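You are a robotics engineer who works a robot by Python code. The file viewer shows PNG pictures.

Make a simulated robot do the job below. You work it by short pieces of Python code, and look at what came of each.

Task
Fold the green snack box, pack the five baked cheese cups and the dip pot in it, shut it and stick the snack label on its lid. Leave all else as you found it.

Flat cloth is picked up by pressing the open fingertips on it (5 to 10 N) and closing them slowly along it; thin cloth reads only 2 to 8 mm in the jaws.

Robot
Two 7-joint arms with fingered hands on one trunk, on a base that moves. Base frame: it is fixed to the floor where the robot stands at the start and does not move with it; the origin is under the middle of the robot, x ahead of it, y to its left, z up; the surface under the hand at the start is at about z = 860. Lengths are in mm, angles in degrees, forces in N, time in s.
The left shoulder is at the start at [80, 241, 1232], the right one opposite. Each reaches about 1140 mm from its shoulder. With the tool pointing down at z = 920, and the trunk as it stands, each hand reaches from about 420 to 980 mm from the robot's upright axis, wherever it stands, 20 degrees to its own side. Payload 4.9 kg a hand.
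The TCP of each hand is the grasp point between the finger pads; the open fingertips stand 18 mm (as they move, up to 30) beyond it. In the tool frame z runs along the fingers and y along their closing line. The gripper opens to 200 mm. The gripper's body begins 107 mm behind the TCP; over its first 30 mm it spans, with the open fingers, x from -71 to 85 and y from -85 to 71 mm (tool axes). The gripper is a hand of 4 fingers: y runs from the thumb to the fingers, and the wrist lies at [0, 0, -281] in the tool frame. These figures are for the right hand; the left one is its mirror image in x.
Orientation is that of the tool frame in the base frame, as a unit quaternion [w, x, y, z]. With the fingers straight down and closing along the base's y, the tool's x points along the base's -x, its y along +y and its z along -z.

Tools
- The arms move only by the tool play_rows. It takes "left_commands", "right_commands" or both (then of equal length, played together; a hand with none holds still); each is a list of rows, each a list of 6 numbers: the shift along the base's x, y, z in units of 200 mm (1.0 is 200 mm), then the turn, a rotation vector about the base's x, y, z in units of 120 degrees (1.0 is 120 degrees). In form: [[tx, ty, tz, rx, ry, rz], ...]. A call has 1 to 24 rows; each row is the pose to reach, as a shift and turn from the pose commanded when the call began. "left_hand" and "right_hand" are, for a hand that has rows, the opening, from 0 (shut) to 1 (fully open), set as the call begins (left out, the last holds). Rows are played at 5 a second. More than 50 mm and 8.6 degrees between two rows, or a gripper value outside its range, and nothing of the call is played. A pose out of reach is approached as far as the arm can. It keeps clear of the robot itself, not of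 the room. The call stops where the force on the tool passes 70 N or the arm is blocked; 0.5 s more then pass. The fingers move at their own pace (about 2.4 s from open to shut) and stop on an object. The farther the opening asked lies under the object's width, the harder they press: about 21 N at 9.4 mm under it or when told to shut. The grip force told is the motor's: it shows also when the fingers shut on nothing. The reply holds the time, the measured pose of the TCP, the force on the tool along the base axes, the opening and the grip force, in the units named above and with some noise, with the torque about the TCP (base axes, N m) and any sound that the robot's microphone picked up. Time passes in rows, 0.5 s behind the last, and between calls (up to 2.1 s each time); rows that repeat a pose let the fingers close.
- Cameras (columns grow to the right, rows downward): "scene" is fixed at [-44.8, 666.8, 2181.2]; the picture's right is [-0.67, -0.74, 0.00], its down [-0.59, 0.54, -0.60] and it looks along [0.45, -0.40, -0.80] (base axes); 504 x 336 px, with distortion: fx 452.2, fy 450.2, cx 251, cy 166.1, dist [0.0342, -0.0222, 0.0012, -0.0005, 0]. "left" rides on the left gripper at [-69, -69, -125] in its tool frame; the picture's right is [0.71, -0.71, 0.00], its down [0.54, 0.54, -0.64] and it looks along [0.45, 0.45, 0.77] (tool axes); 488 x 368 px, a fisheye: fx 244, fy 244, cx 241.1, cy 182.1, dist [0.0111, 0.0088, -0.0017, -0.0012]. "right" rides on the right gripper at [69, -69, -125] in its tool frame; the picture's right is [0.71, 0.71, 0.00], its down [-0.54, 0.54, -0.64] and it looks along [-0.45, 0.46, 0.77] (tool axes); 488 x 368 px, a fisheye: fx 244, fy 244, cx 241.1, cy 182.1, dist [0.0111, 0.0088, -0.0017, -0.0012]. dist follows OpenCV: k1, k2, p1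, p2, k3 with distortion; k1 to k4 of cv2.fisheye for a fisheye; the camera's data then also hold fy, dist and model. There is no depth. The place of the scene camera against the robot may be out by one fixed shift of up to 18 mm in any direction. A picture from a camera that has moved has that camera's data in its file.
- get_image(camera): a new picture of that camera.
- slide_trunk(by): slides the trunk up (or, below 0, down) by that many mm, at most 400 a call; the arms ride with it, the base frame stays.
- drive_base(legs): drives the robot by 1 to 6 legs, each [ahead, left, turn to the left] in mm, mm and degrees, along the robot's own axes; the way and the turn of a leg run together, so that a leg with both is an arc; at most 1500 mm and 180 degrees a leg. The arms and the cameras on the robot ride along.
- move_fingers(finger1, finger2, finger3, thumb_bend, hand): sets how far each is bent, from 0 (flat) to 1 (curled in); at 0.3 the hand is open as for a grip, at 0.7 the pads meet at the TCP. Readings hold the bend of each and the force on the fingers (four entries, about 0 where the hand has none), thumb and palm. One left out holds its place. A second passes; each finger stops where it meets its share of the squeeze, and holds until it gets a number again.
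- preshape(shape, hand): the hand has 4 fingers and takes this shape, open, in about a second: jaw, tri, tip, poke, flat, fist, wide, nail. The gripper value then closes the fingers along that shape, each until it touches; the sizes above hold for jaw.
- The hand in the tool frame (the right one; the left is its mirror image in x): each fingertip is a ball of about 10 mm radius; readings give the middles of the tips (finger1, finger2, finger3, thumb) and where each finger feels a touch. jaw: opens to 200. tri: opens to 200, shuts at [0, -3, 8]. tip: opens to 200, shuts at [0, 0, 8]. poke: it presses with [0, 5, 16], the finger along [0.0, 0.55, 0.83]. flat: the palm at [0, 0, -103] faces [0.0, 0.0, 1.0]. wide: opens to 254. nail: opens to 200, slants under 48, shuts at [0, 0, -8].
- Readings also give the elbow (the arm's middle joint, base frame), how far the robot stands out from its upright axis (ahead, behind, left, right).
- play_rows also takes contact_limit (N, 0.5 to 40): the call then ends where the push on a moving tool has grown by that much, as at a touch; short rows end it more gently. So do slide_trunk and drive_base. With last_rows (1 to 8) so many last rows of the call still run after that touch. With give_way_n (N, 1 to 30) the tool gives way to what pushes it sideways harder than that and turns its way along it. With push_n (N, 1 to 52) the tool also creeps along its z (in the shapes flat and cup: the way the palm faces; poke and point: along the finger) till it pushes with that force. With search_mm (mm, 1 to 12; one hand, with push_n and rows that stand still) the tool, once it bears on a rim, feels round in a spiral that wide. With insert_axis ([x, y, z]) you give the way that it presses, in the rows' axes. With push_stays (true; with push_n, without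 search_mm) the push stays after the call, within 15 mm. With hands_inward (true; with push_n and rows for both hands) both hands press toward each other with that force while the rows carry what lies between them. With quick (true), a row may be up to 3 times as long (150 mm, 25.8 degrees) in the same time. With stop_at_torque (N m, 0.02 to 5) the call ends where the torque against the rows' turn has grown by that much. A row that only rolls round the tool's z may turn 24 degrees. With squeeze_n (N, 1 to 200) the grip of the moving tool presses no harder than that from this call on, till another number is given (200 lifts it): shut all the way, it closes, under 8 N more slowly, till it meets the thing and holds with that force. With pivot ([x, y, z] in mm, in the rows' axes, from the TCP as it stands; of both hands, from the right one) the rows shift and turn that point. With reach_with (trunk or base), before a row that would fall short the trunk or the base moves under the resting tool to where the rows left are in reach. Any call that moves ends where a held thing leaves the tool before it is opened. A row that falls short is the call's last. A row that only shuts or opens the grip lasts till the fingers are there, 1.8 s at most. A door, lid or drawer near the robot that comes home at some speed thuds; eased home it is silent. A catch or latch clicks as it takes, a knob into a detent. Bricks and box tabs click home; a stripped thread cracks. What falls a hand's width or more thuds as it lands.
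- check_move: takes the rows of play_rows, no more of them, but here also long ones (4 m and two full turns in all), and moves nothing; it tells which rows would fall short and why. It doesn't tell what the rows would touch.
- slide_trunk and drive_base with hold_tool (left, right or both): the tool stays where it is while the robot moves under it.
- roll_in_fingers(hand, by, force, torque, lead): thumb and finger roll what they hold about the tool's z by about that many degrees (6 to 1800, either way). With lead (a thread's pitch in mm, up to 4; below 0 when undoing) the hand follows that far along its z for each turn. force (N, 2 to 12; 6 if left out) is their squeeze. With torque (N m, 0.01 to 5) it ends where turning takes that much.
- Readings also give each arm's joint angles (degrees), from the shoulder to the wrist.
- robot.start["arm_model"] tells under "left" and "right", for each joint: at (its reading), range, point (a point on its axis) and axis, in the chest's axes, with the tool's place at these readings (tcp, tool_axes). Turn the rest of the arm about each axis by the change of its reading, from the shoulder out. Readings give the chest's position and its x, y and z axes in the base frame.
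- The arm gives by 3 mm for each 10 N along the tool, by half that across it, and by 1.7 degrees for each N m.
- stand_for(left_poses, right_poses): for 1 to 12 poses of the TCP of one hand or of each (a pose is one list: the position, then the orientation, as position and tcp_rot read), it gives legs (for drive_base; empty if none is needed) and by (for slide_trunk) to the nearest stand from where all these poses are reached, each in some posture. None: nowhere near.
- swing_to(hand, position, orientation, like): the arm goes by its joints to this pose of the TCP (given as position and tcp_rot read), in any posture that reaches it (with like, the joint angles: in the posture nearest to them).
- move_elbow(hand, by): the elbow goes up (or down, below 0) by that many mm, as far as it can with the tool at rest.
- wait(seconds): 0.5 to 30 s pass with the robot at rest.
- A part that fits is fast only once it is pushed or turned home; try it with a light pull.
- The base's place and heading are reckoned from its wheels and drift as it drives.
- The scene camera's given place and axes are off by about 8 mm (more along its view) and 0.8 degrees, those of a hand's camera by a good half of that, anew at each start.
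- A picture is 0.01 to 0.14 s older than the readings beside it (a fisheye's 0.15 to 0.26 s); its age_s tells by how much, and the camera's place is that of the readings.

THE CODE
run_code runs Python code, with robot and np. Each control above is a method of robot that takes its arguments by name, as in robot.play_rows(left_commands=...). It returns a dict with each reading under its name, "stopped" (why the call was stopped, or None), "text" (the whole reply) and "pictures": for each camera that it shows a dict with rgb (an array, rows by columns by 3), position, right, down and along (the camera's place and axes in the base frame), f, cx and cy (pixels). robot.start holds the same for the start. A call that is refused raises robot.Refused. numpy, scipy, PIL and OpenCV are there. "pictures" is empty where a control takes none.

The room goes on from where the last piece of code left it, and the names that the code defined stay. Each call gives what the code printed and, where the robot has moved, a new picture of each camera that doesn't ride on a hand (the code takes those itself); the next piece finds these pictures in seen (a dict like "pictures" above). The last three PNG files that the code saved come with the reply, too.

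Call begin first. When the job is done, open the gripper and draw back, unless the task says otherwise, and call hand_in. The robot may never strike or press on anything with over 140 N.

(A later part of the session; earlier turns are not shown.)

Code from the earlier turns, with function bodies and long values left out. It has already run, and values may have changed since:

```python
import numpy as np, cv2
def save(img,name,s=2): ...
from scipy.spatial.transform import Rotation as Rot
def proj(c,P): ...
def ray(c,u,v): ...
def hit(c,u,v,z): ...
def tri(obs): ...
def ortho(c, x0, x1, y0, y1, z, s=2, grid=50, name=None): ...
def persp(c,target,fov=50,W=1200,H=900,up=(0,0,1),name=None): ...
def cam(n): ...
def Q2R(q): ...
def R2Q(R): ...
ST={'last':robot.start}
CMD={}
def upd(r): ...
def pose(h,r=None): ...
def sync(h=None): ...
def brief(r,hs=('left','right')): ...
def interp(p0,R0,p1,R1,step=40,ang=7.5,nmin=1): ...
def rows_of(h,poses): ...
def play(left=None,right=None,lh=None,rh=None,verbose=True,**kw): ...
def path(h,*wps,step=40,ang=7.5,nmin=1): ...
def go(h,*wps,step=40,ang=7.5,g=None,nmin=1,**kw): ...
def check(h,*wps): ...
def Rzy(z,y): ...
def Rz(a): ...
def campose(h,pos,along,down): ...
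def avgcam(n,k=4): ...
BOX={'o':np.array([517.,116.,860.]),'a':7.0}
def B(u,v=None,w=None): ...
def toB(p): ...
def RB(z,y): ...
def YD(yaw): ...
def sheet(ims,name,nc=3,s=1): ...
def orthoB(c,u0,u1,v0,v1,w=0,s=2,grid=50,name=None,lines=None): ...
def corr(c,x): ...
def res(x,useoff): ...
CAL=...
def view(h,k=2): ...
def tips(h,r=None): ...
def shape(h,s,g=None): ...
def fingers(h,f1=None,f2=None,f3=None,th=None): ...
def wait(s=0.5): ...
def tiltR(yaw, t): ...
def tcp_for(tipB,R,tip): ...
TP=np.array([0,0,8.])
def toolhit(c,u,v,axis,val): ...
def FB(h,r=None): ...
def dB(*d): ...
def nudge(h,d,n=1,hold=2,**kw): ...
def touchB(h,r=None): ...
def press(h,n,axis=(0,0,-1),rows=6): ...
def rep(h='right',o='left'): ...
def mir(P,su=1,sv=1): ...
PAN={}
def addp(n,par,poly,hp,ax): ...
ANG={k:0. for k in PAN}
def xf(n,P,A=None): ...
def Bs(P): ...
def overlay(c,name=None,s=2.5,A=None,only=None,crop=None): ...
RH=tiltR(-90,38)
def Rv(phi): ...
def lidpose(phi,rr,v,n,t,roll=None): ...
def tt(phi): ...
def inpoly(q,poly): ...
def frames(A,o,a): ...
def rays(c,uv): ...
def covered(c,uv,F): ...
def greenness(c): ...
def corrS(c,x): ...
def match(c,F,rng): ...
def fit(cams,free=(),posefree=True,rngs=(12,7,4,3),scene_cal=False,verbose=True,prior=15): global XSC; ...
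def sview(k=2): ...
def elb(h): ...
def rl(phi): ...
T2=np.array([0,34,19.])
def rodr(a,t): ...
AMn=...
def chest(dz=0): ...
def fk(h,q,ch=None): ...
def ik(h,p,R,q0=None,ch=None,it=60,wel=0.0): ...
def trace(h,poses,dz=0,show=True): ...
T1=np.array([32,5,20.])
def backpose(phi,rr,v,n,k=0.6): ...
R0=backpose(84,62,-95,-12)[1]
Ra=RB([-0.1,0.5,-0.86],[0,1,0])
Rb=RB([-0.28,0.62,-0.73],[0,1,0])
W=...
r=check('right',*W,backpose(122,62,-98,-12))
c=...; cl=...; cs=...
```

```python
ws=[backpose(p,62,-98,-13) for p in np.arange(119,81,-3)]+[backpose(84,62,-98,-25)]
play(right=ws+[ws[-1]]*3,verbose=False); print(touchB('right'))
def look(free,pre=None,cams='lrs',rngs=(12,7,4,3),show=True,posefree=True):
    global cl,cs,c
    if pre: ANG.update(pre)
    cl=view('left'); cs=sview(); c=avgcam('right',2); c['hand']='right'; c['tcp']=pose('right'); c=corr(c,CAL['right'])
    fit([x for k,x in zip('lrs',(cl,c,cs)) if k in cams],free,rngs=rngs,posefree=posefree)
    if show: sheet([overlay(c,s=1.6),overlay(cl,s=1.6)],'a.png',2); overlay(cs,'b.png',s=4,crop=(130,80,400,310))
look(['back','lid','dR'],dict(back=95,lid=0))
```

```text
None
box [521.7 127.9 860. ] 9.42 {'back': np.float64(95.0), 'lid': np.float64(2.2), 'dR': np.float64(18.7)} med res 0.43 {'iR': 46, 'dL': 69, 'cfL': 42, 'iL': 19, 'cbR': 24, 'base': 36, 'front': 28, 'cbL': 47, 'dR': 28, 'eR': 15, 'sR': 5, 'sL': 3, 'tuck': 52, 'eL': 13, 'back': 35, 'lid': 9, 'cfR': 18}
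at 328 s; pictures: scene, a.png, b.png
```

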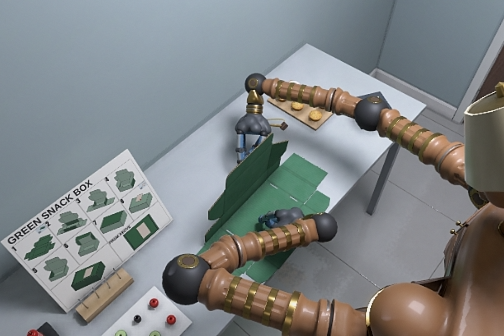

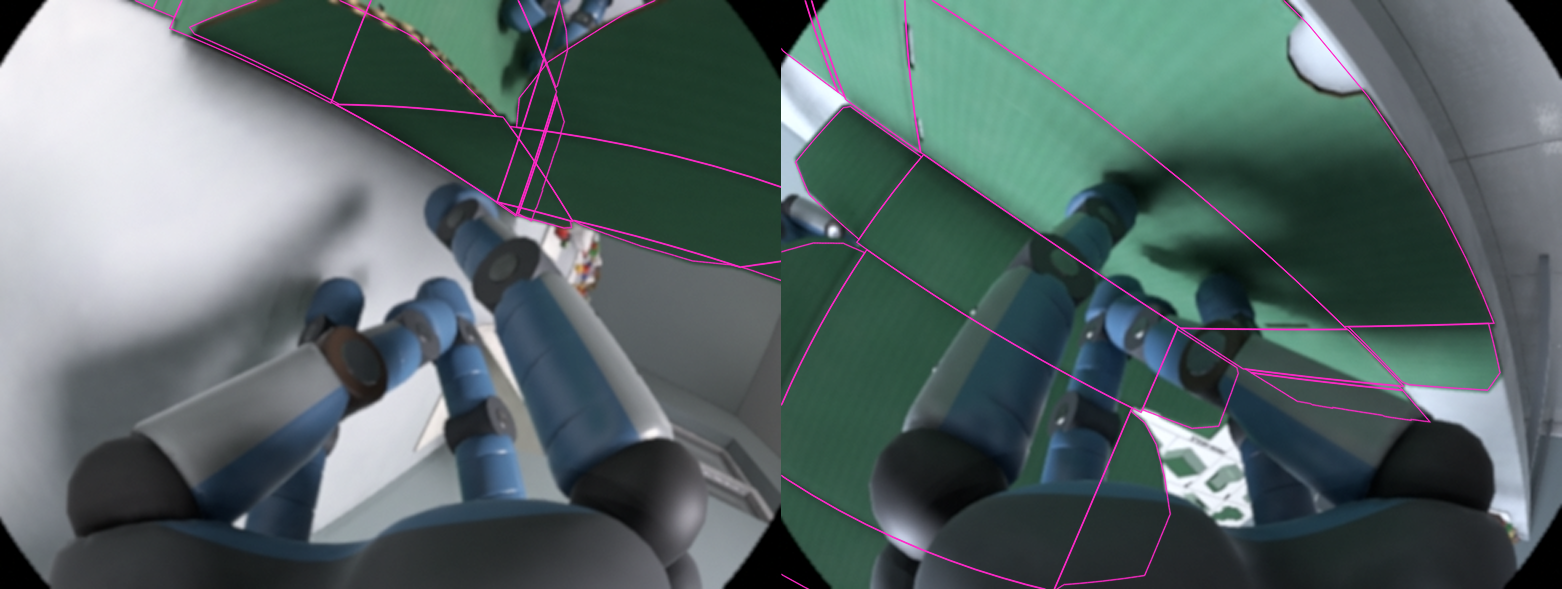

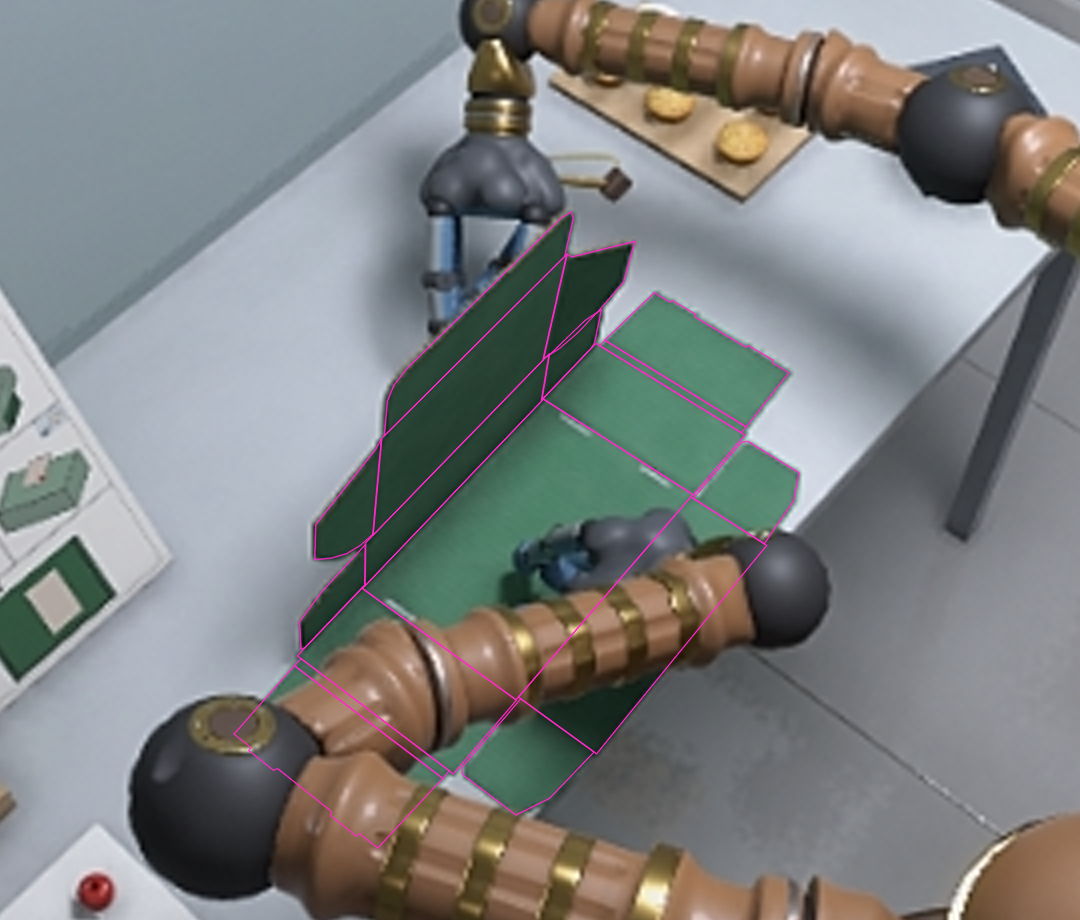

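```python
sync('left'); nudge('left',(-10,0,30),n=2,hold=0)
Rb=RB([-0.33,0.62,-0.71],[0,1,0])
W=[(tcp_for((112,-60,50),Rb,T1),Rb),(tcp_for((106,-22,38),Rb,T1),Rb)]
r=check('right',*W)
if 'fall short' not in r['text']:
    go('right',*W,step=15,contact_limit=8)
    go('right',(tcp_for((64,-22,38),Rb,T1),Rb),step=4,contact_limit=8); print(tips('right').round(0),touchB('right'))
    nudge('right',(15,0,0),n=2)
    BOX['o']=B(-28,0,0); BOX['a']-=2
    look(['back','lid'],rngs=(16,10,6,4,3))
```

```text
every row is in reach
right fingertips at the last pose, as now bent (base frame): [[630.0, 124.0, 899.0], [663.0, 154.0, 902.0], [687.0, 133.0, 871.0], [674.0, 131.0, 918.0]]
t 333.1 stopped: None
  right [665.9 116.4 895.1] z [-0.43  0.56 -0.71] y [0.13 0.81 0.57] F [-0.4, -0.2, 1.3] w 0.0 gf 0.1 ff [0.0, 0.1, 0.9, 0.0, 0.0, 0.0]
t 335.8 stopped: None
  right [626.2 107.4 896.4] z [-0.42  0.56 -0.71] y [0.13 0.81 0.57] F [1.6, 0.7, 3.5] w 0.0 gf 0.1 ff [0.7, 0.1, 3.0, 0.0, 0.0, 0.0]
[[ 65. -21.  39.]
 [103.   3.  42.]
 [123. -24.  12.]
 [110. -23.  58.]] [array([ 54.8, -24.8,  39.6]), None, array([120.8, -21.1,  -0.6]), None]
box [497.1 126.5 860. ] 8.04 {'back': np.float64(94.6), 'lid': np.float64(2.7)} med res 0.41 {'iR': 45, 'dL': 65, 'cfL': 32, 'iL': 25, 'cbR': 24, 'front': 32, 'cbL': 36, 'dR': 28, 'eR': 4, 'sR': 2, 'base': 35, 'eL': 13, 'back': 35, 'lid': 6, 'sL': 1, 'cfR': 12, 'tuck': 46}
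at 338 s; pictures: scene, a.png, b.png
```

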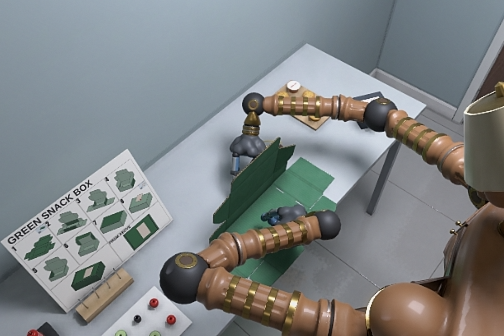

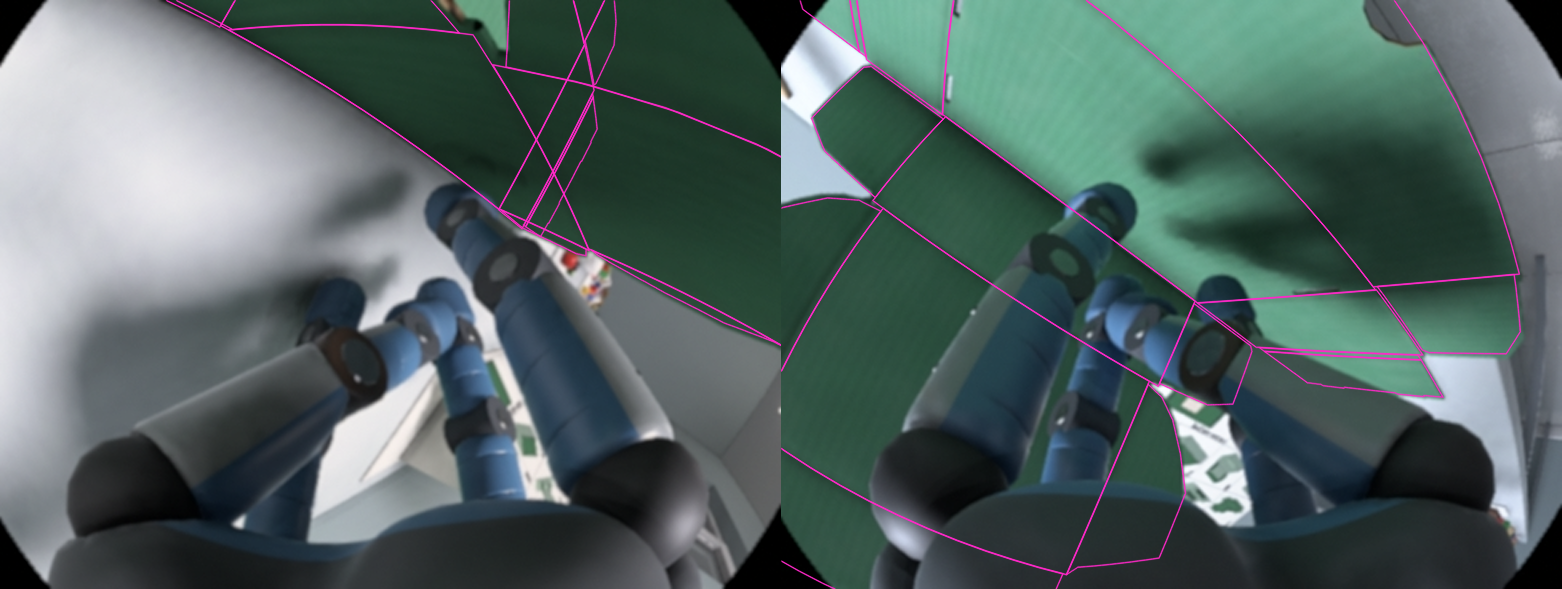

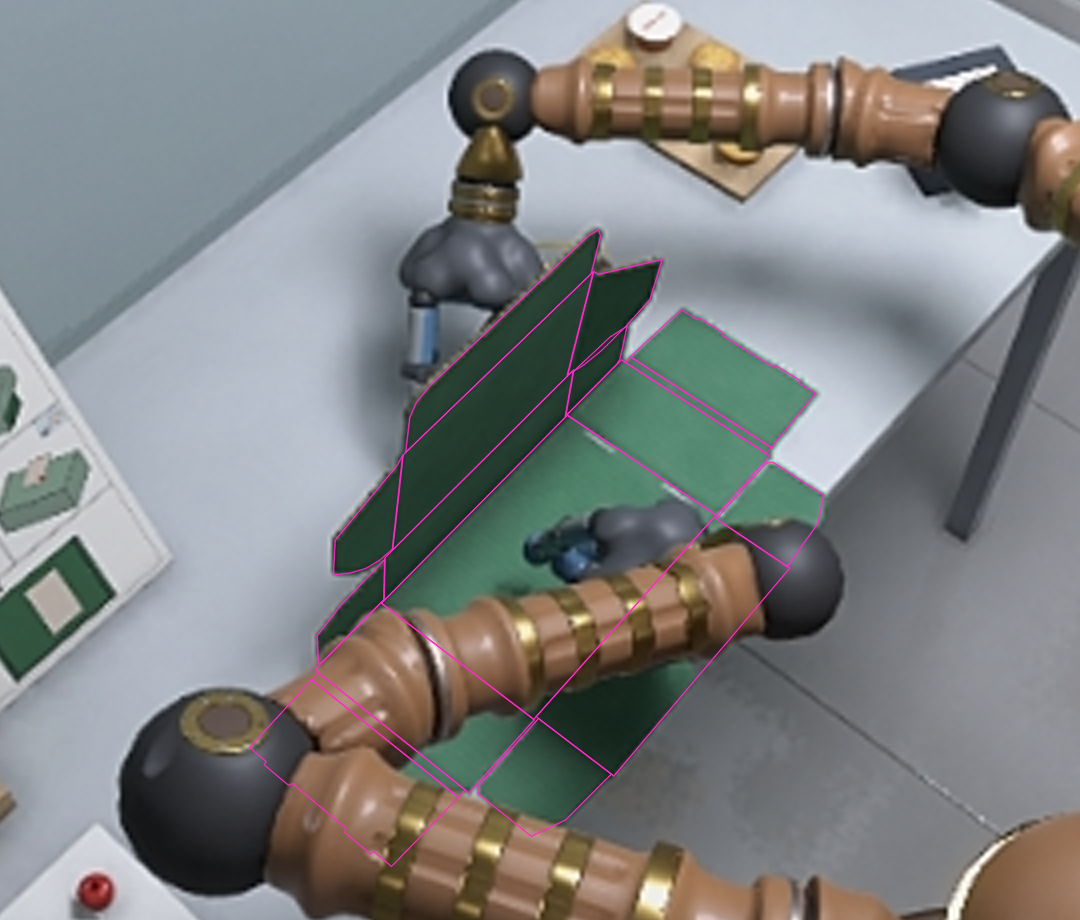

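```python
def finger_pts(r,z,L=(62,42,27)):
    b=np.array([57,-112.]); t=np.array([r,z]); D=np.linalg.norm(t-b)
    qs=np.linspace(0,1.7,100); X=L[0]+L[1]*np.cos(qs)+L[2]*np.cos(1.8*qs); Y=L[1]*np.sin(qs)+L[2]*np.sin(1.8*qs)
    i=np.argmin(np.abs(np.hypot(X,Y)-D)); q=qs[i]; a=np.arctan2(t[1]-b[1],t[0]-b[0])-np.arctan2(Y[i],X[i])
    k=b+L[0]*np.array([np.cos(a),np.sin(a)]); d=k+L[1]*np.array([np.cos(a+q),np.sin(a+q)])
    return b,k,d,t
def hand_spheres(h,ft=None):
    ft=np.array(ft if ft is not None else ST['last'][h+'_fingertips'],float); sx=1 if h=='right' else -1
    dirs=[np.array([sx,0,0.]),np.array([0,1,0.]),np.array([-sx,0,0.]),np.array([0,-1,0.])]; S=[];N=[]
    for nm,d,t in zip(('f1','f2','f3','th'),dirs,ft):
        b,k,dj,tp=finger_pts(t@d,t[2]); lat=t-d*(t@d)-np.array([0,0,t[2]])
        for (p,q,r,n,lab) in ((b,k,13,5,'p'),(k,dj,11.5,4,'m'),(dj,tp,10,2,'d')):
            for j in range(n):
                x=p+(q-p)*j/n; S.append(list(d*x[0]+[0,0,x[1]]+lat*(x[1]+112)/130)+[r]); N.append(nm+lab)
        S.append(list(t)+[10.5]); N.append(nm+'T')
    for a in np.arange(0,360,30): S.append([46*np.cos(np.radians(a)),46*np.sin(np.radians(a)),-130,24]); N.append('palm')
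    S.append([0,0,-143,38]); N.append('palm')
    for z in (-185,-215,-245): S.append([0,0,z,34]); N.append('neck')
    S.append([0,0,-281,46]); N.append('wrist')
    S.append([73*sx,-73,-134,20]); N.append('cam'); S.append([50*sx,-50,-150,12]); N.append('cam')
    return np.array(S),np.array(N)
def dist_panel(P,n,F):
    p,M=F[n]; q=(P-p)@M; poly=PAN[n]['poly'][:,:2]; ins=inpoly(q,poly); dm=np.full(len(q),1e9)
    for i in range(len(poly)):
        a,b=poly[i],poly[(i+1)%len(poly)]; t=np.clip(((q[:,:2]-a)@(b-a))/((b-a)@(b-a)),0,1); dm=np.minimum(dm,np.linalg.norm(q[:,:2]-a-t[:,None]*(b-a),axis=1))
    dm[ins]=0; return np.hypot(dm,np.maximum(np.abs(q[:,2]+1.2)-1.6,0))
TE=np.array([520.4,123.6,860.])+Rz(6.6).apply([-159,0,0])   # a point of the table's front edge
OBST={'cups':((785,-345,860),6.6,(130,85,50)),'label':((570,-520,860),-25,(85,70,85)),'beads':((460,640,860),6.6,(85,135,35)),'pins':((620,650,860),6.6,(40,90,110))}
def boxd(P,cen,a,hs):
    q=Rz(-a).apply(P-np.array(cen,float)); d=np.abs(q)-np.array(hs); return np.linalg.norm(np.maximum(d,0),axis=1)+np.minimum(d.max(1),0)
def world_spheres(h,p,R,ft=None,q0=None,arm=True):
    S,N=hand_spheres(h,ft); P=p+R.apply(S[:,:3]); r=S[:,3]; q=None
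    if arm:
        q,err,mg,J=ik(h,p,R,q0,it=20)
        A=np.vstack([np.linspace(J[5],J[3],9)[1:],np.linspace(J[3],J[1],8)[1:]]); P=np.vstack([P,A]); r=np.r_[r,np.linspace(42,62,8),[60]*7]; N=np.r_[N,['fore']*8,['upper']*7]
        q=(q,err,mg)
    return P,r,N,q
def clear(h,poses,ft=None,angs=None,thr=12,other=True,skip=(),arm=True,opose=None,oft=None):
    o='left' if h=='right' else 'right'; res={}; q=None; worst=(99,0)
    if other: Po,ro,No,_=world_spheres(o,*(opose or CMD[o]),ft=oft)
    for i,(p,R) in enumerate(poses):
        A=dict(ANG); A.update(angs[i] if angs else {}); F=frames(A,BOX['o'],BOX['a'])
        P,r,N,qq=world_spheres(h,p,R,ft,q,arm)
        if arm: q=qq[0]; m=qq[2] if qq[1]<2 else -qq[1]; worst=min(worst,(round(m),i))
        D={n:dist_panel(P,n,F)-r for n in PAN if n not in skip}
        D['table']=boxd(P,TE+Rz(6.6).apply([310,200,-20]),6.6,(310,1100,20))-r
        t=Rz(-6.6).apply(P-np.array([674,554,860.])); t2=Rot.from_euler('y',-29,degrees=True).apply(t)-[0,0,150]
        D['board']=boxd(t2,(0,0,0),0,(6,212,152))-r
        D['wall']=620+25-Rz(-6.6).apply(P-TE)[:,0]-r
        for n,(cen,a,hs) in OBST.items(): D[n]=boxd(P,cen,a,hs)-r
        if other:
            dd=np.linalg.norm(P[:,None]-Po[None],axis=2)-r[:,None]-ro[None]; D['other']=dd.min(1)-10
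        for n,d in D.items():
            for j in np.nonzero(d<thr)[0]:
                k=(n,str(N[j]))
                if k not in res or d[j]<res[k][0]: res[k]=(d[j],i)
    print(h,'n',len(poses),'joint margin',worst,'|',', '.join('%s-%s %.0f@%d'%(k[0],k[1],v[0],v[1]) for k,v in sorted(res.items(),key=lambda e:e[1][0])[:16]))
    return res
FT={'flat':[[32,5,20],[0,34,19],[-32,5,20],[0,26,-8]],'poke':[[34,0,-38],[0,34,-39],[-34,0,-38],[0,0,8]]}
def ftl(h,s): return [[x*(1 if h=='right' else -1),y,z] for x,y,z in (FT[s] if isinstance(s,str) else s)]
print(finger_pts(71,8),finger_pts(34,-39))
sync(); clear('right',[CMD['right']]); clear('left',[CMD['left']]);
```

```text
(array([  57., -112.]), array([ 86.93041895, -57.70294647]), array([ 84.29136583, -15.78594039]), array([71,  8])) (array([  57., -112.]), array([ 89.67328141, -59.30790684]), array([ 59.50009946, -30.09183094]), array([ 34, -39]))
right n 1 joint margin (29, 0) | table-f3T 2@0, table-f3d 11@0, back-f1T 12@0
left n 1 joint margin (7, 0) |
at 338 s; pictures: none, as the robot has not moved
```

```python
Ra=RB([-0.1,0.5,-0.86],[0,1,0])
W=[(tcp_for((135,-60,70),Rb,T1),Rb),(tcp_for((150,-190,90),Rb,T1),Rb),(tcp_for((140,-290,140),Ra,T1),Ra),(B(-60,-300,160),YD(0))]
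ps=path('right',*W); clear('right',ps)
T3=np.array([32,5,20.])
RHL=RB([0.0,-0.62,-0.78],[1,0,0])
WL=[(tcp_for((-35,80,70),RH,T3),RH),(tcp_for((-10,80,60),RHL,T3),RHL),(tcp_for((-3,75,15),RHL,T3),RHL)]
clear('left',path('left',*WL),opose=W[-1])
def frontpose(phi,rr,v,n,R):
    f=np.radians(phi); p=np.array([-81.5-rr*np.cos(f)+n*np.sin(f),v,3+rr*np.sin(f)+n*np.cos(f)])
    return (tcp_for(p,R,TP),R)
RF=tiltR(-48,36)
phs=np.arange(0,122,4); phs[-1]=121
fw=[frontpose(p,np.interp(p,[0,15,40,70],[80,76,70,64]),-70,np.interp(p,[0,40],[-13,-15]),RF) for p in phs]
clear('right',[frontpose(0,100,-70,30,RF),frontpose(0,100,-70,-15,RF)]+fw,ft=ftl('right','poke'),angs=[{},{}]+[dict(front=p) for p in phs],opose=WL[-1]);
```

```text
right n 15 joint margin (17, 5) | 
left n 11 joint margin (5, 0) | dL-palm 3@10, base-f3T 3@10, dL-f2p 5@10, table-f3T 6@10, lid-palm 10@10, lid-f2p 12@10
right n 33 joint margin (-132, 0) | front-thT -1@2, front-thd 1@6, cfR-f3d 6@1, front-f3d 7@19, front-f3T 10@17, cfR-f3m 10@1, table-f3d 11@2, table-thT 12@5
at 338 s; pictures: none, as the robot has not moved
```

```python
def safe(h,ps):
    ok=True
    sub=ps if len(ps)<=24 else [ps[int(round(i))] for i in np.linspace(0,len(ps)-1,24)]
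    if max(np.degrees((R*CMD[h][1].inv()).magnitude()) for p,R in sub)>178: print('turn>178, unchecked'); return True
    r=robot.check_move(**{h+'_commands':rows_of(h,sub)})
    if 'fall short' in r['text']: print(r['text'].split('\n')[0]); return False
    return True
def run(h,ps,**kw):
    if not safe(h,ps): raise RuntimeError('not in reach')
    kw.setdefault('verbose',False)
    r=play(**{h:ps},**kw)
    if r['stopped']: print('STOP',r['stopped'])
    for l in r['text'].split('\n'):
        if any(w in l.lower() for w in ['sound','click','thud','heard']): print('  >>',l)
    return r
run('right',ps)
shape('right','poke')
run('left',path('left',WL[0],WL[1],(tcp_for((-3,75,26),RHL,T3),RHL)))
go('left',(tcp_for((-3,75,6),RHL,T3),RHL),step=2,contact_limit=3,verbose=False); press('left',14)
ps=path('right',frontpose(0,110,-110,80,RF),frontpose(0,100,-70,30,RF),frontpose(0,100,-70,-15,RF),step=25)
clear('right',ps+fw,angs=[{}]*len(ps)+[dict(front=p) for p in phs]); print(safe('right',ps+fw))
run('right',ps); print(elb('right'),ST['last']['right_joint angles'])
look(['back','lid'])
```

```text
press left [0.1 3.1 8.6] None [[-2.0, 27.0, 45.0], [28.0, 53.0, 26.0], [-4.0, 73.0, 13.0], [20.0, 70.0, 49.0]]
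right n 46 joint margin (-191, 9) | front-thT -1@15, front-thd 1@19, cfR-f3d 6@14, front-f3d 7@32, cfR-f3m 10@14, front-f3T 10@30, table-f3d 11@15
right hand would fall short: row 4, 5, 6, 7, 8, 9, 10, 11, 12, 13, 14, 15, 16, 17, 18, 19, 20 (row 4: joint 4 at its end (1 is at the shoulder); short by 33.0 mm and 8.0 degrees; another posture of the arm reaches the last pose; with reach_with the robot looks for a place from which the rows are in reach)
False
right hand would fall short: row 6, 7, 8, 9, 10, 11, 12, 13, 14, 15 (row 6: joint 4 at its end (1 is at the shoulder); short by 9.0 mm and 2.0 degrees; the last pose is in reach with the trunk moved by 100.0 mm; with reach_with the robot looks for a place from which the rows are in reach)
Traceback (most recent call last):
  File "code45", line 23, in <module>
    run('right',ps); print(elb('right'),ST['last']['right_joint angles'])
    ~~~^^^^^^^^^^^^
  File "code45", line 10, in run
    if not safe(h,ps): raise RuntimeError('not in reach')
                       ^^^^^^^^^^^^^^^^^^^^^^^^^^^^^^^^^^
RuntimeError: not in reach
at 349 s; pictures: scene
```

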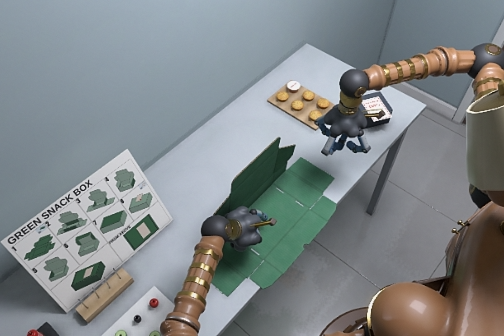

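```python
sync('left'); nudge('left',(0,0,15),n=2,hold=0)
r=upd(robot.slide_trunk(by=170,hold_tool='both')); brief(r); sync(); print(r['chest position'],r['left_joint angles'],r['right_joint angles'])
go('left',(tcp_for((-3,75,26),RHL,T3),RHL),verbose=False)
go('left',(tcp_for((-3,75,6),RHL,T3),RHL),step=2,contact_limit=3,verbose=False); press('left',14)
ps=path('right',frontpose(0,110,-110,80,RF),frontpose(0,100,-70,30,RF),frontpose(0,100,-70,-15,RF),step=25)
clear('right',ps+fw,angs=[{}]*len(ps)+[dict(front=p) for p in phs]); print(safe('right',ps+fw))
run('right',ps); print(elb('right'),ST['last']['right_joint angles'])
look(['back','lid'])
```

```text
!! off by 6.6 left
t 353.6 stopped: None
  left [481.7 186.3 912.6] z [ 0.09 -0.61 -0.79] y [0.99 0.14 0.  ] F [0.0, 0.8, 0.5] w 0.1 gf 0.1 ff [0.0, 0.1, 0.0, 0.0, 0.0, 0.0]
  right [ 481.4 -179.  1019.6] z [ 0.  0. -1.] y [-0.14  0.99  0.  ] F [0.6, 0.5, -0.2] w 0.0 gf 0.0 ff [0.1, 0.0, 0.0, 0.0, 0.1, 0.1]
[-88.5, 41.6, 1428.6] [55.2, 71.0, -113.9, 106.5, -89.3, 43.0, -134.9] [65.4, 82.7, -103.5, 124.1, 76.0, -82.8, -30.4]
press left [-0.2  3.1  7.9] None [[-2.0, 27.0, 45.0], [27.0, 53.0, 25.0], [-5.0, 72.0, 12.0], [19.0, 70.0, 48.0]]
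right n 46 joint margin (0, 9) | front-thT -1@15, front-thd 1@19, cfR-f3d 6@14, front-f3d 7@32, cfR-f3m 10@14, front-f3T 10@30, table-f3d 11@15
True
right hand would fall short: row 10 (row 10: joint 4 at its end (1 is at the shoulder); short by 12.0 mm and 3.0 degrees; another posture of the arm reaches the last pose; with reach_with the robot looks for a place from which the rows are in reach)
Traceback (most recent call last):
  File "code46", line 8, in <module>
    run('right',ps); print(elb('right'),ST['last']['right_joint angles'])
    ~~~^^^^^^^^^^^^
  File "code45", line 10, in run
    if not safe(h,ps): raise RuntimeError('not in reach')
                       ^^^^^^^^^^^^^^^^^^^^^^^^^^^^^^^^^^
RuntimeError: not in reach
at 358 s; pictures: scene
```

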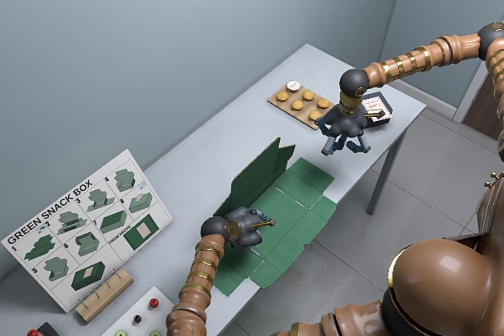

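```python
ps=path('right',frontpose(0,100,-150,90,tiltR(-25,10)),frontpose(0,100,-75,25,tiltR(-45,25)),frontpose(0,100,-70,-15,RF),step=25)
clear('right',ps+fw,angs=[{}]*len(ps)+[dict(front=p) for p in phs]); print(safe('right',ps+fw))
run('right',ps); print(elb('right'),ST['last']['right_joint angles'])
look(['back','lid']); print(FB('left'))
```

```text
right n 46 joint margin (4, 14) | front-thT -1@15, front-thd 1@19, cfR-f3d 6@14, front-f3d 7@32, cfR-f3m 10@14, front-f3T 10@30, table-f3d 11@15
True
[-458. -567.  264.] [82.6, 51.7, -143.5, 134.6, 7.8, -58.5, 35.0]
box [496.1 126.9 860. ] 7.88 {'back': np.float64(94.5), 'lid': np.float64(2.6)} med res 0.42 {'iR': 50, 'cfL': 27, 'iL': 34, 'cbR': 36, 'front': 50, 'eL': 9, 'dR': 42, 'eR': 2, 'sR': 2, 'sL': 8, 'cbL': 6, 'dL': 12, 'cfR': 5, 'tuck': 46, 'lid': 4}
[-0.49810293 -6.00842687 16.06      ]
at 363 s; pictures: scene, a.png, b.png
```

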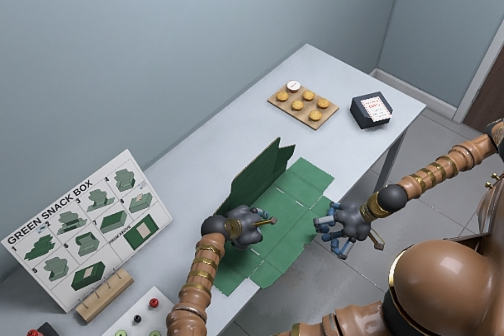

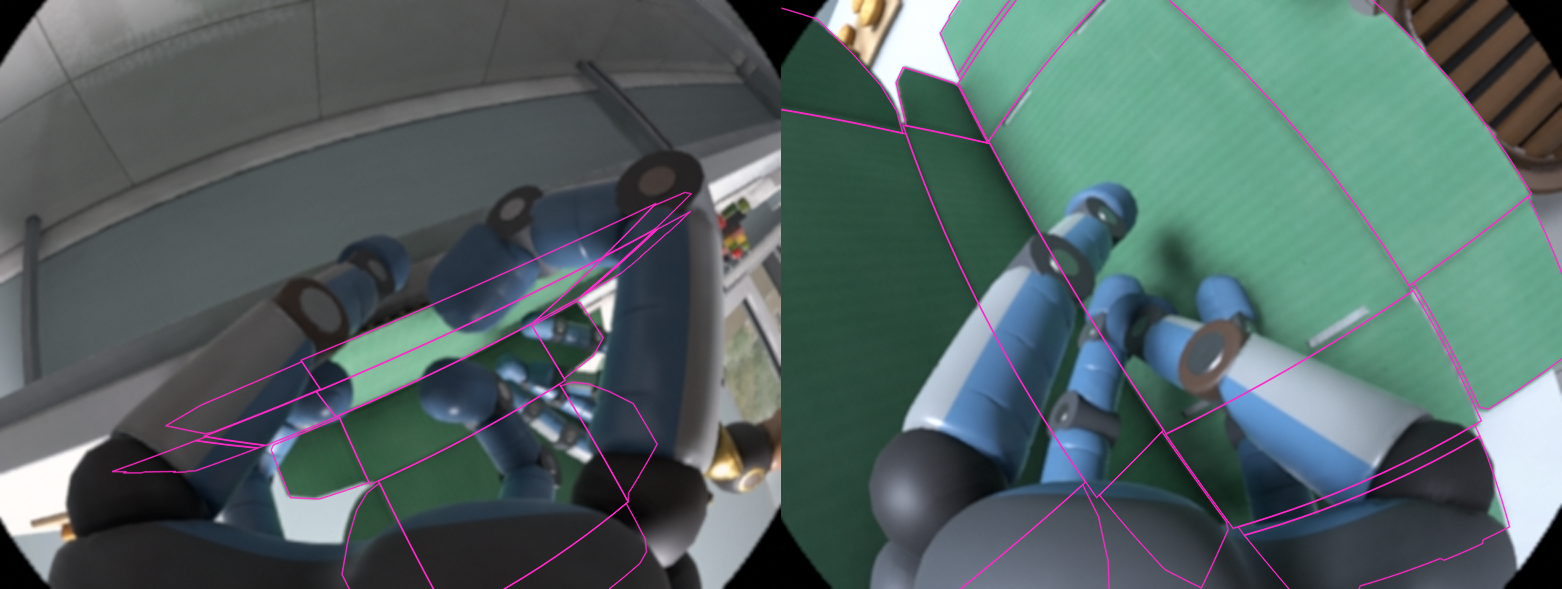

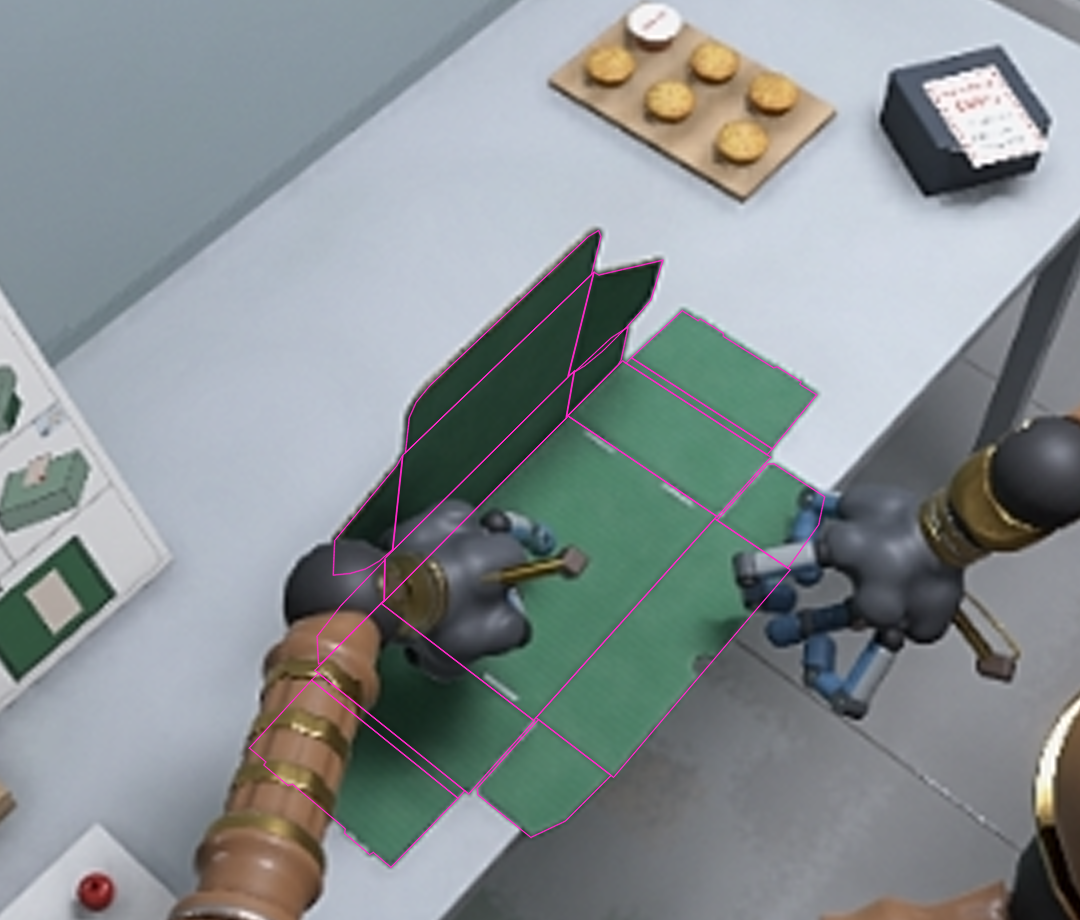

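```python
fw=[frontpose(p,np.interp(p,[0,15,40,70],[80,76,70,64]),-70,np.interp(p,[0,40],[-13,-15]),RF) for p in phs]
run('right',path('right',fw[0],step=5)+fw[1:6]+[fw[5]]*2,contact_limit=10); rep(); print(touchB('right'))
run('right',fw[6:16]+[fw[15]]*2,contact_limit=10); rep(); print(touchB('right'))
look(['back','lid','front'],dict(front=60))
```

```text
[-156.2  -70.6   11.7] [-2.3 -0.9 -2.8] [-154.6  -71.5   20.3] | hold [-0.2 -2.5 13.6] None
[None, None, None, array([-154.6,  -71.5,   20.3])]
[-128.6  -71.8   51.1] [-3.3 -1.9 -2.5] [-122.   -71.8   56. ] | hold [ 1.9  0.6 13.4] None
[None, None, None, array([-122. ,  -71.8,   56. ])]
box [501.6 129.1 860. ] 9.08 {'back': np.float64(94.6), 'lid': np.float64(1.8), 'front': np.float64(51.1)} med res 0.42 {'sL': 4, 'iR': 76, 'cfL': 27, 'iL': 37, 'cbR': 21, 'front': 39, 'eL': 4, 'dR': 49, 'eR': 8, 'sR': 2, 'dL': 17, 'cbL': 4, 'tuck': 47, 'lid': 4}
at 369 s; pictures: scene, a.png, b.png
```

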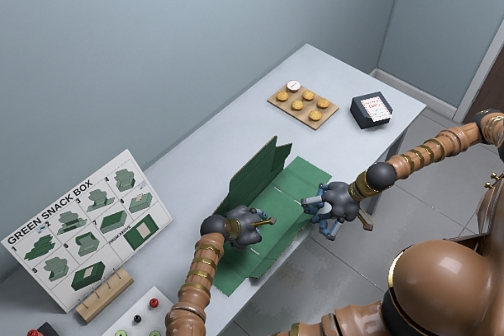

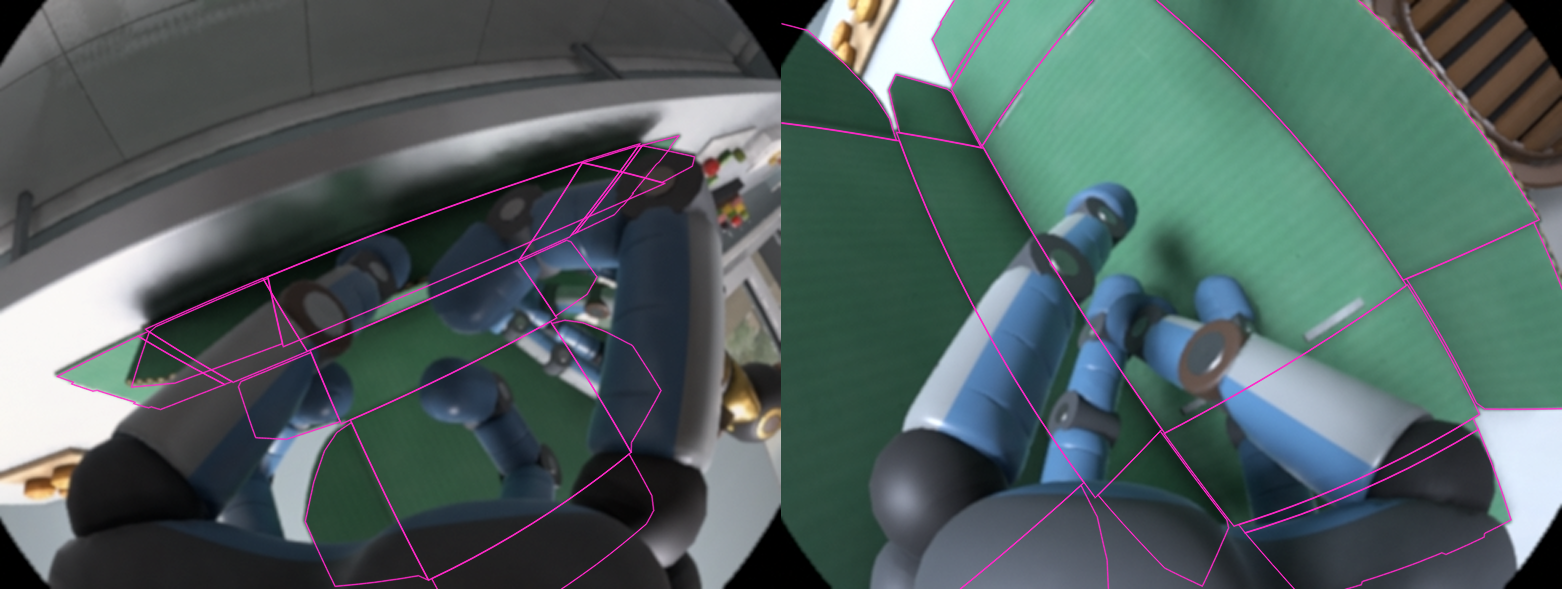

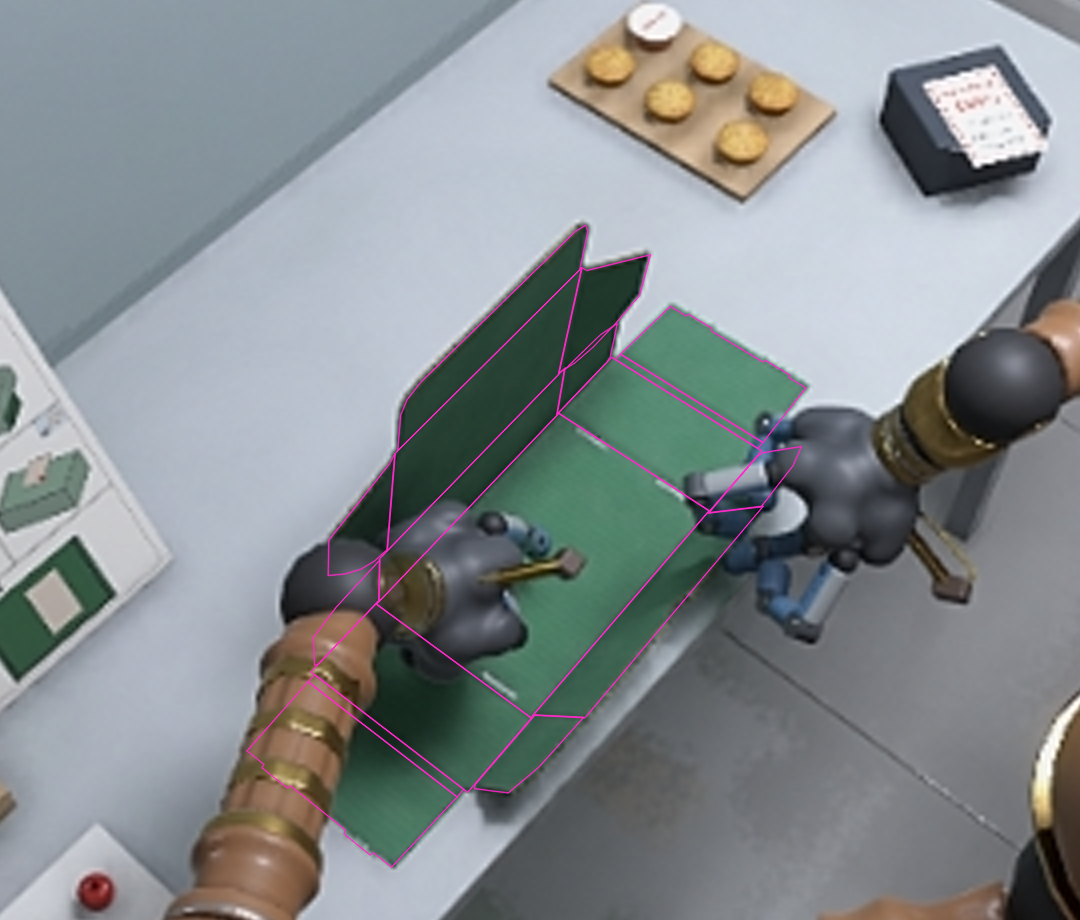

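```python
press('left',24)
phs2=np.arange(48,122,4); phs2[-1]=121
fw2=[frontpose(p,np.interp(p,[48,70],[68,65]),-50,-15,RF) for p in phs2]
pre=path('right',frontpose(36,70,-70,-20,RF),frontpose(36,70,-50,-20,RF),frontpose(42,69,-50,-16,RF),step=8)
clear('right',pre+fw2,angs=[dict(front=30)]*len(pre)+[dict(front=p) for p in phs2])
run('right',pre)
run('right',fw2[:12]+[fw2[11]]*2,contact_limit=10); rep()
look(['back','lid','front'],dict(front=90))
```

```text
press left [ 2.8  4.7 19.6] None [[-4.0, 28.0, 48.0], [26.0, 53.0, 29.0], [-5.0, 74.0, 14.0], [18.0, 71.0, 52.0]]
right n 28 joint margin (10, 0) | front-thT -10@8, front-thd -5@8, front-f3d 7@14, front-f3T 10@9
[-94.  -50.3  68.8] [-3.2 -0.3 -2. ] [-87.4 -50.8  70.1] | hold [ 2.   0.6 24.8] None
box [502.1 128.  860. ] 9.31 {'back': np.float64(95.3), 'lid': np.float64(0.9), 'front': np.float64(88.2)} med res 0.43 {'sL': 4, 'iR': 65, 'cfL': 31, 'iL': 40, 'cbR': 21, 'front': 86, 'eL': 23, 'dR': 38, 'eR': 20, 'sR': 2, 'dL': 16, 'cfR': 14, 'base': 66, 'tuck': 46, 'lid': 4}
at 377 s; pictures: scene, a.png, b.png
```

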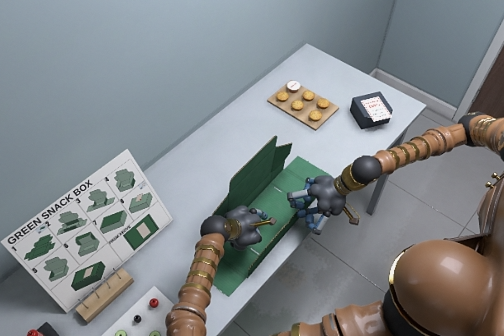

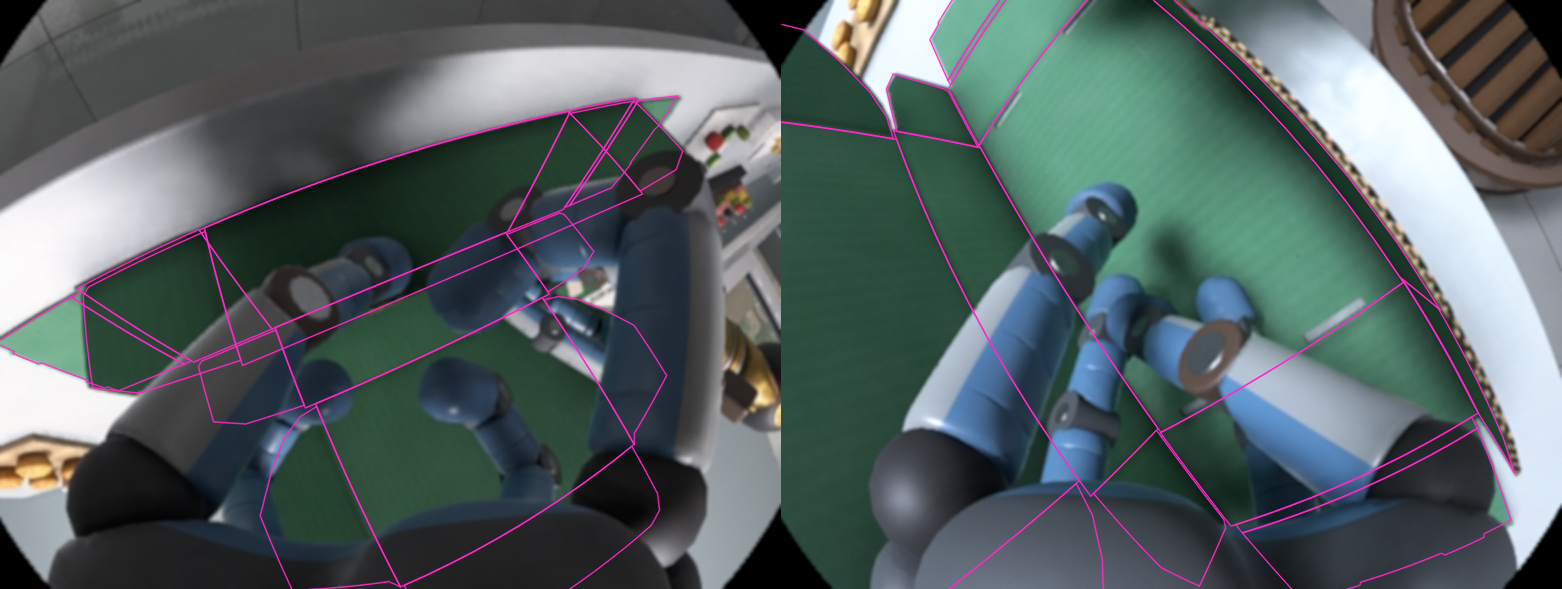

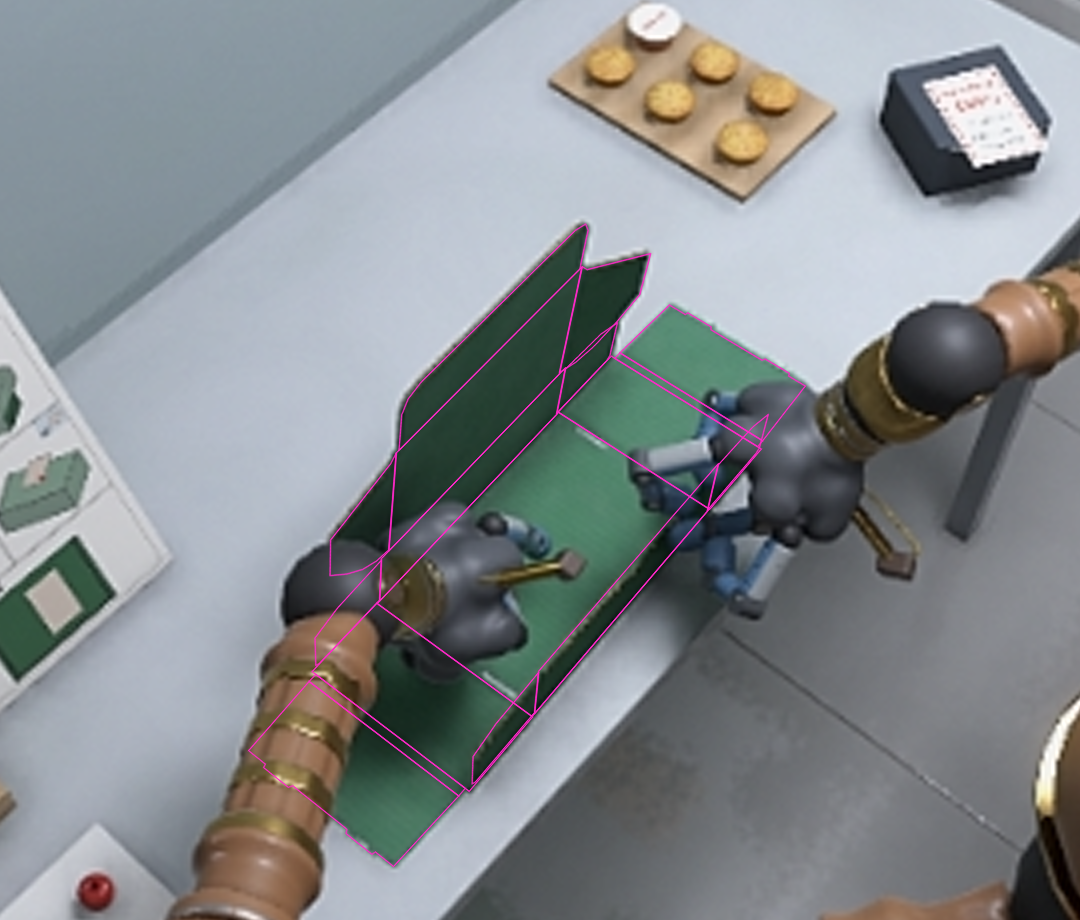

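```python
phs3=np.arange(96,125,4)
fw3=[frontpose(p,np.interp(p,[92,120],[65,61]),-50,-15,RF) for p in phs3]
run('right',fw3+[fw3[-1]]*2,contact_limit=10); rep()
look(['front'],dict(front=121),show=False)
run('right',[frontpose(p,62,-50,-15,RF) for p in np.arange(120,70,-5)])
look(['front'],dict(front=90))
```

```text
[-60.  -50.7  63.5] [-4.1  1.2  1.2] [-53.1 -50.9  53. ] | hold [ 2.2  4.1 24.1] None
box [501.  129.2 860. ] 9.18 {'front': np.float64(119.1)} med res 0.26 {'sL': 4, 'iR': 52, 'iL': 43, 'cbR': 21, 'base': 90, 'front': 88, 'eL': 35, 'dR': 32, 'eR': 13, 'sR': 2, 'cfL': 16, 'cfR': 7, 'cbL': 1, 'dL': 12, 'tuck': 47, 'lid': 4}
box [501.7 128.5 860. ] 9.25 {'front': np.float64(84.1)} med res 0.42 {'sL': 4, 'iR': 69, 'cfL': 32, 'iL': 40, 'cbR': 21, 'front': 85, 'eL': 24, 'dR': 47, 'eR': 15, 'sR': 2, 'dL': 15, 'cfR': 5, 'base': 65, 'tuck': 47, 'lid': 4}
at 383 s; pictures: scene, a.png, b.png
```

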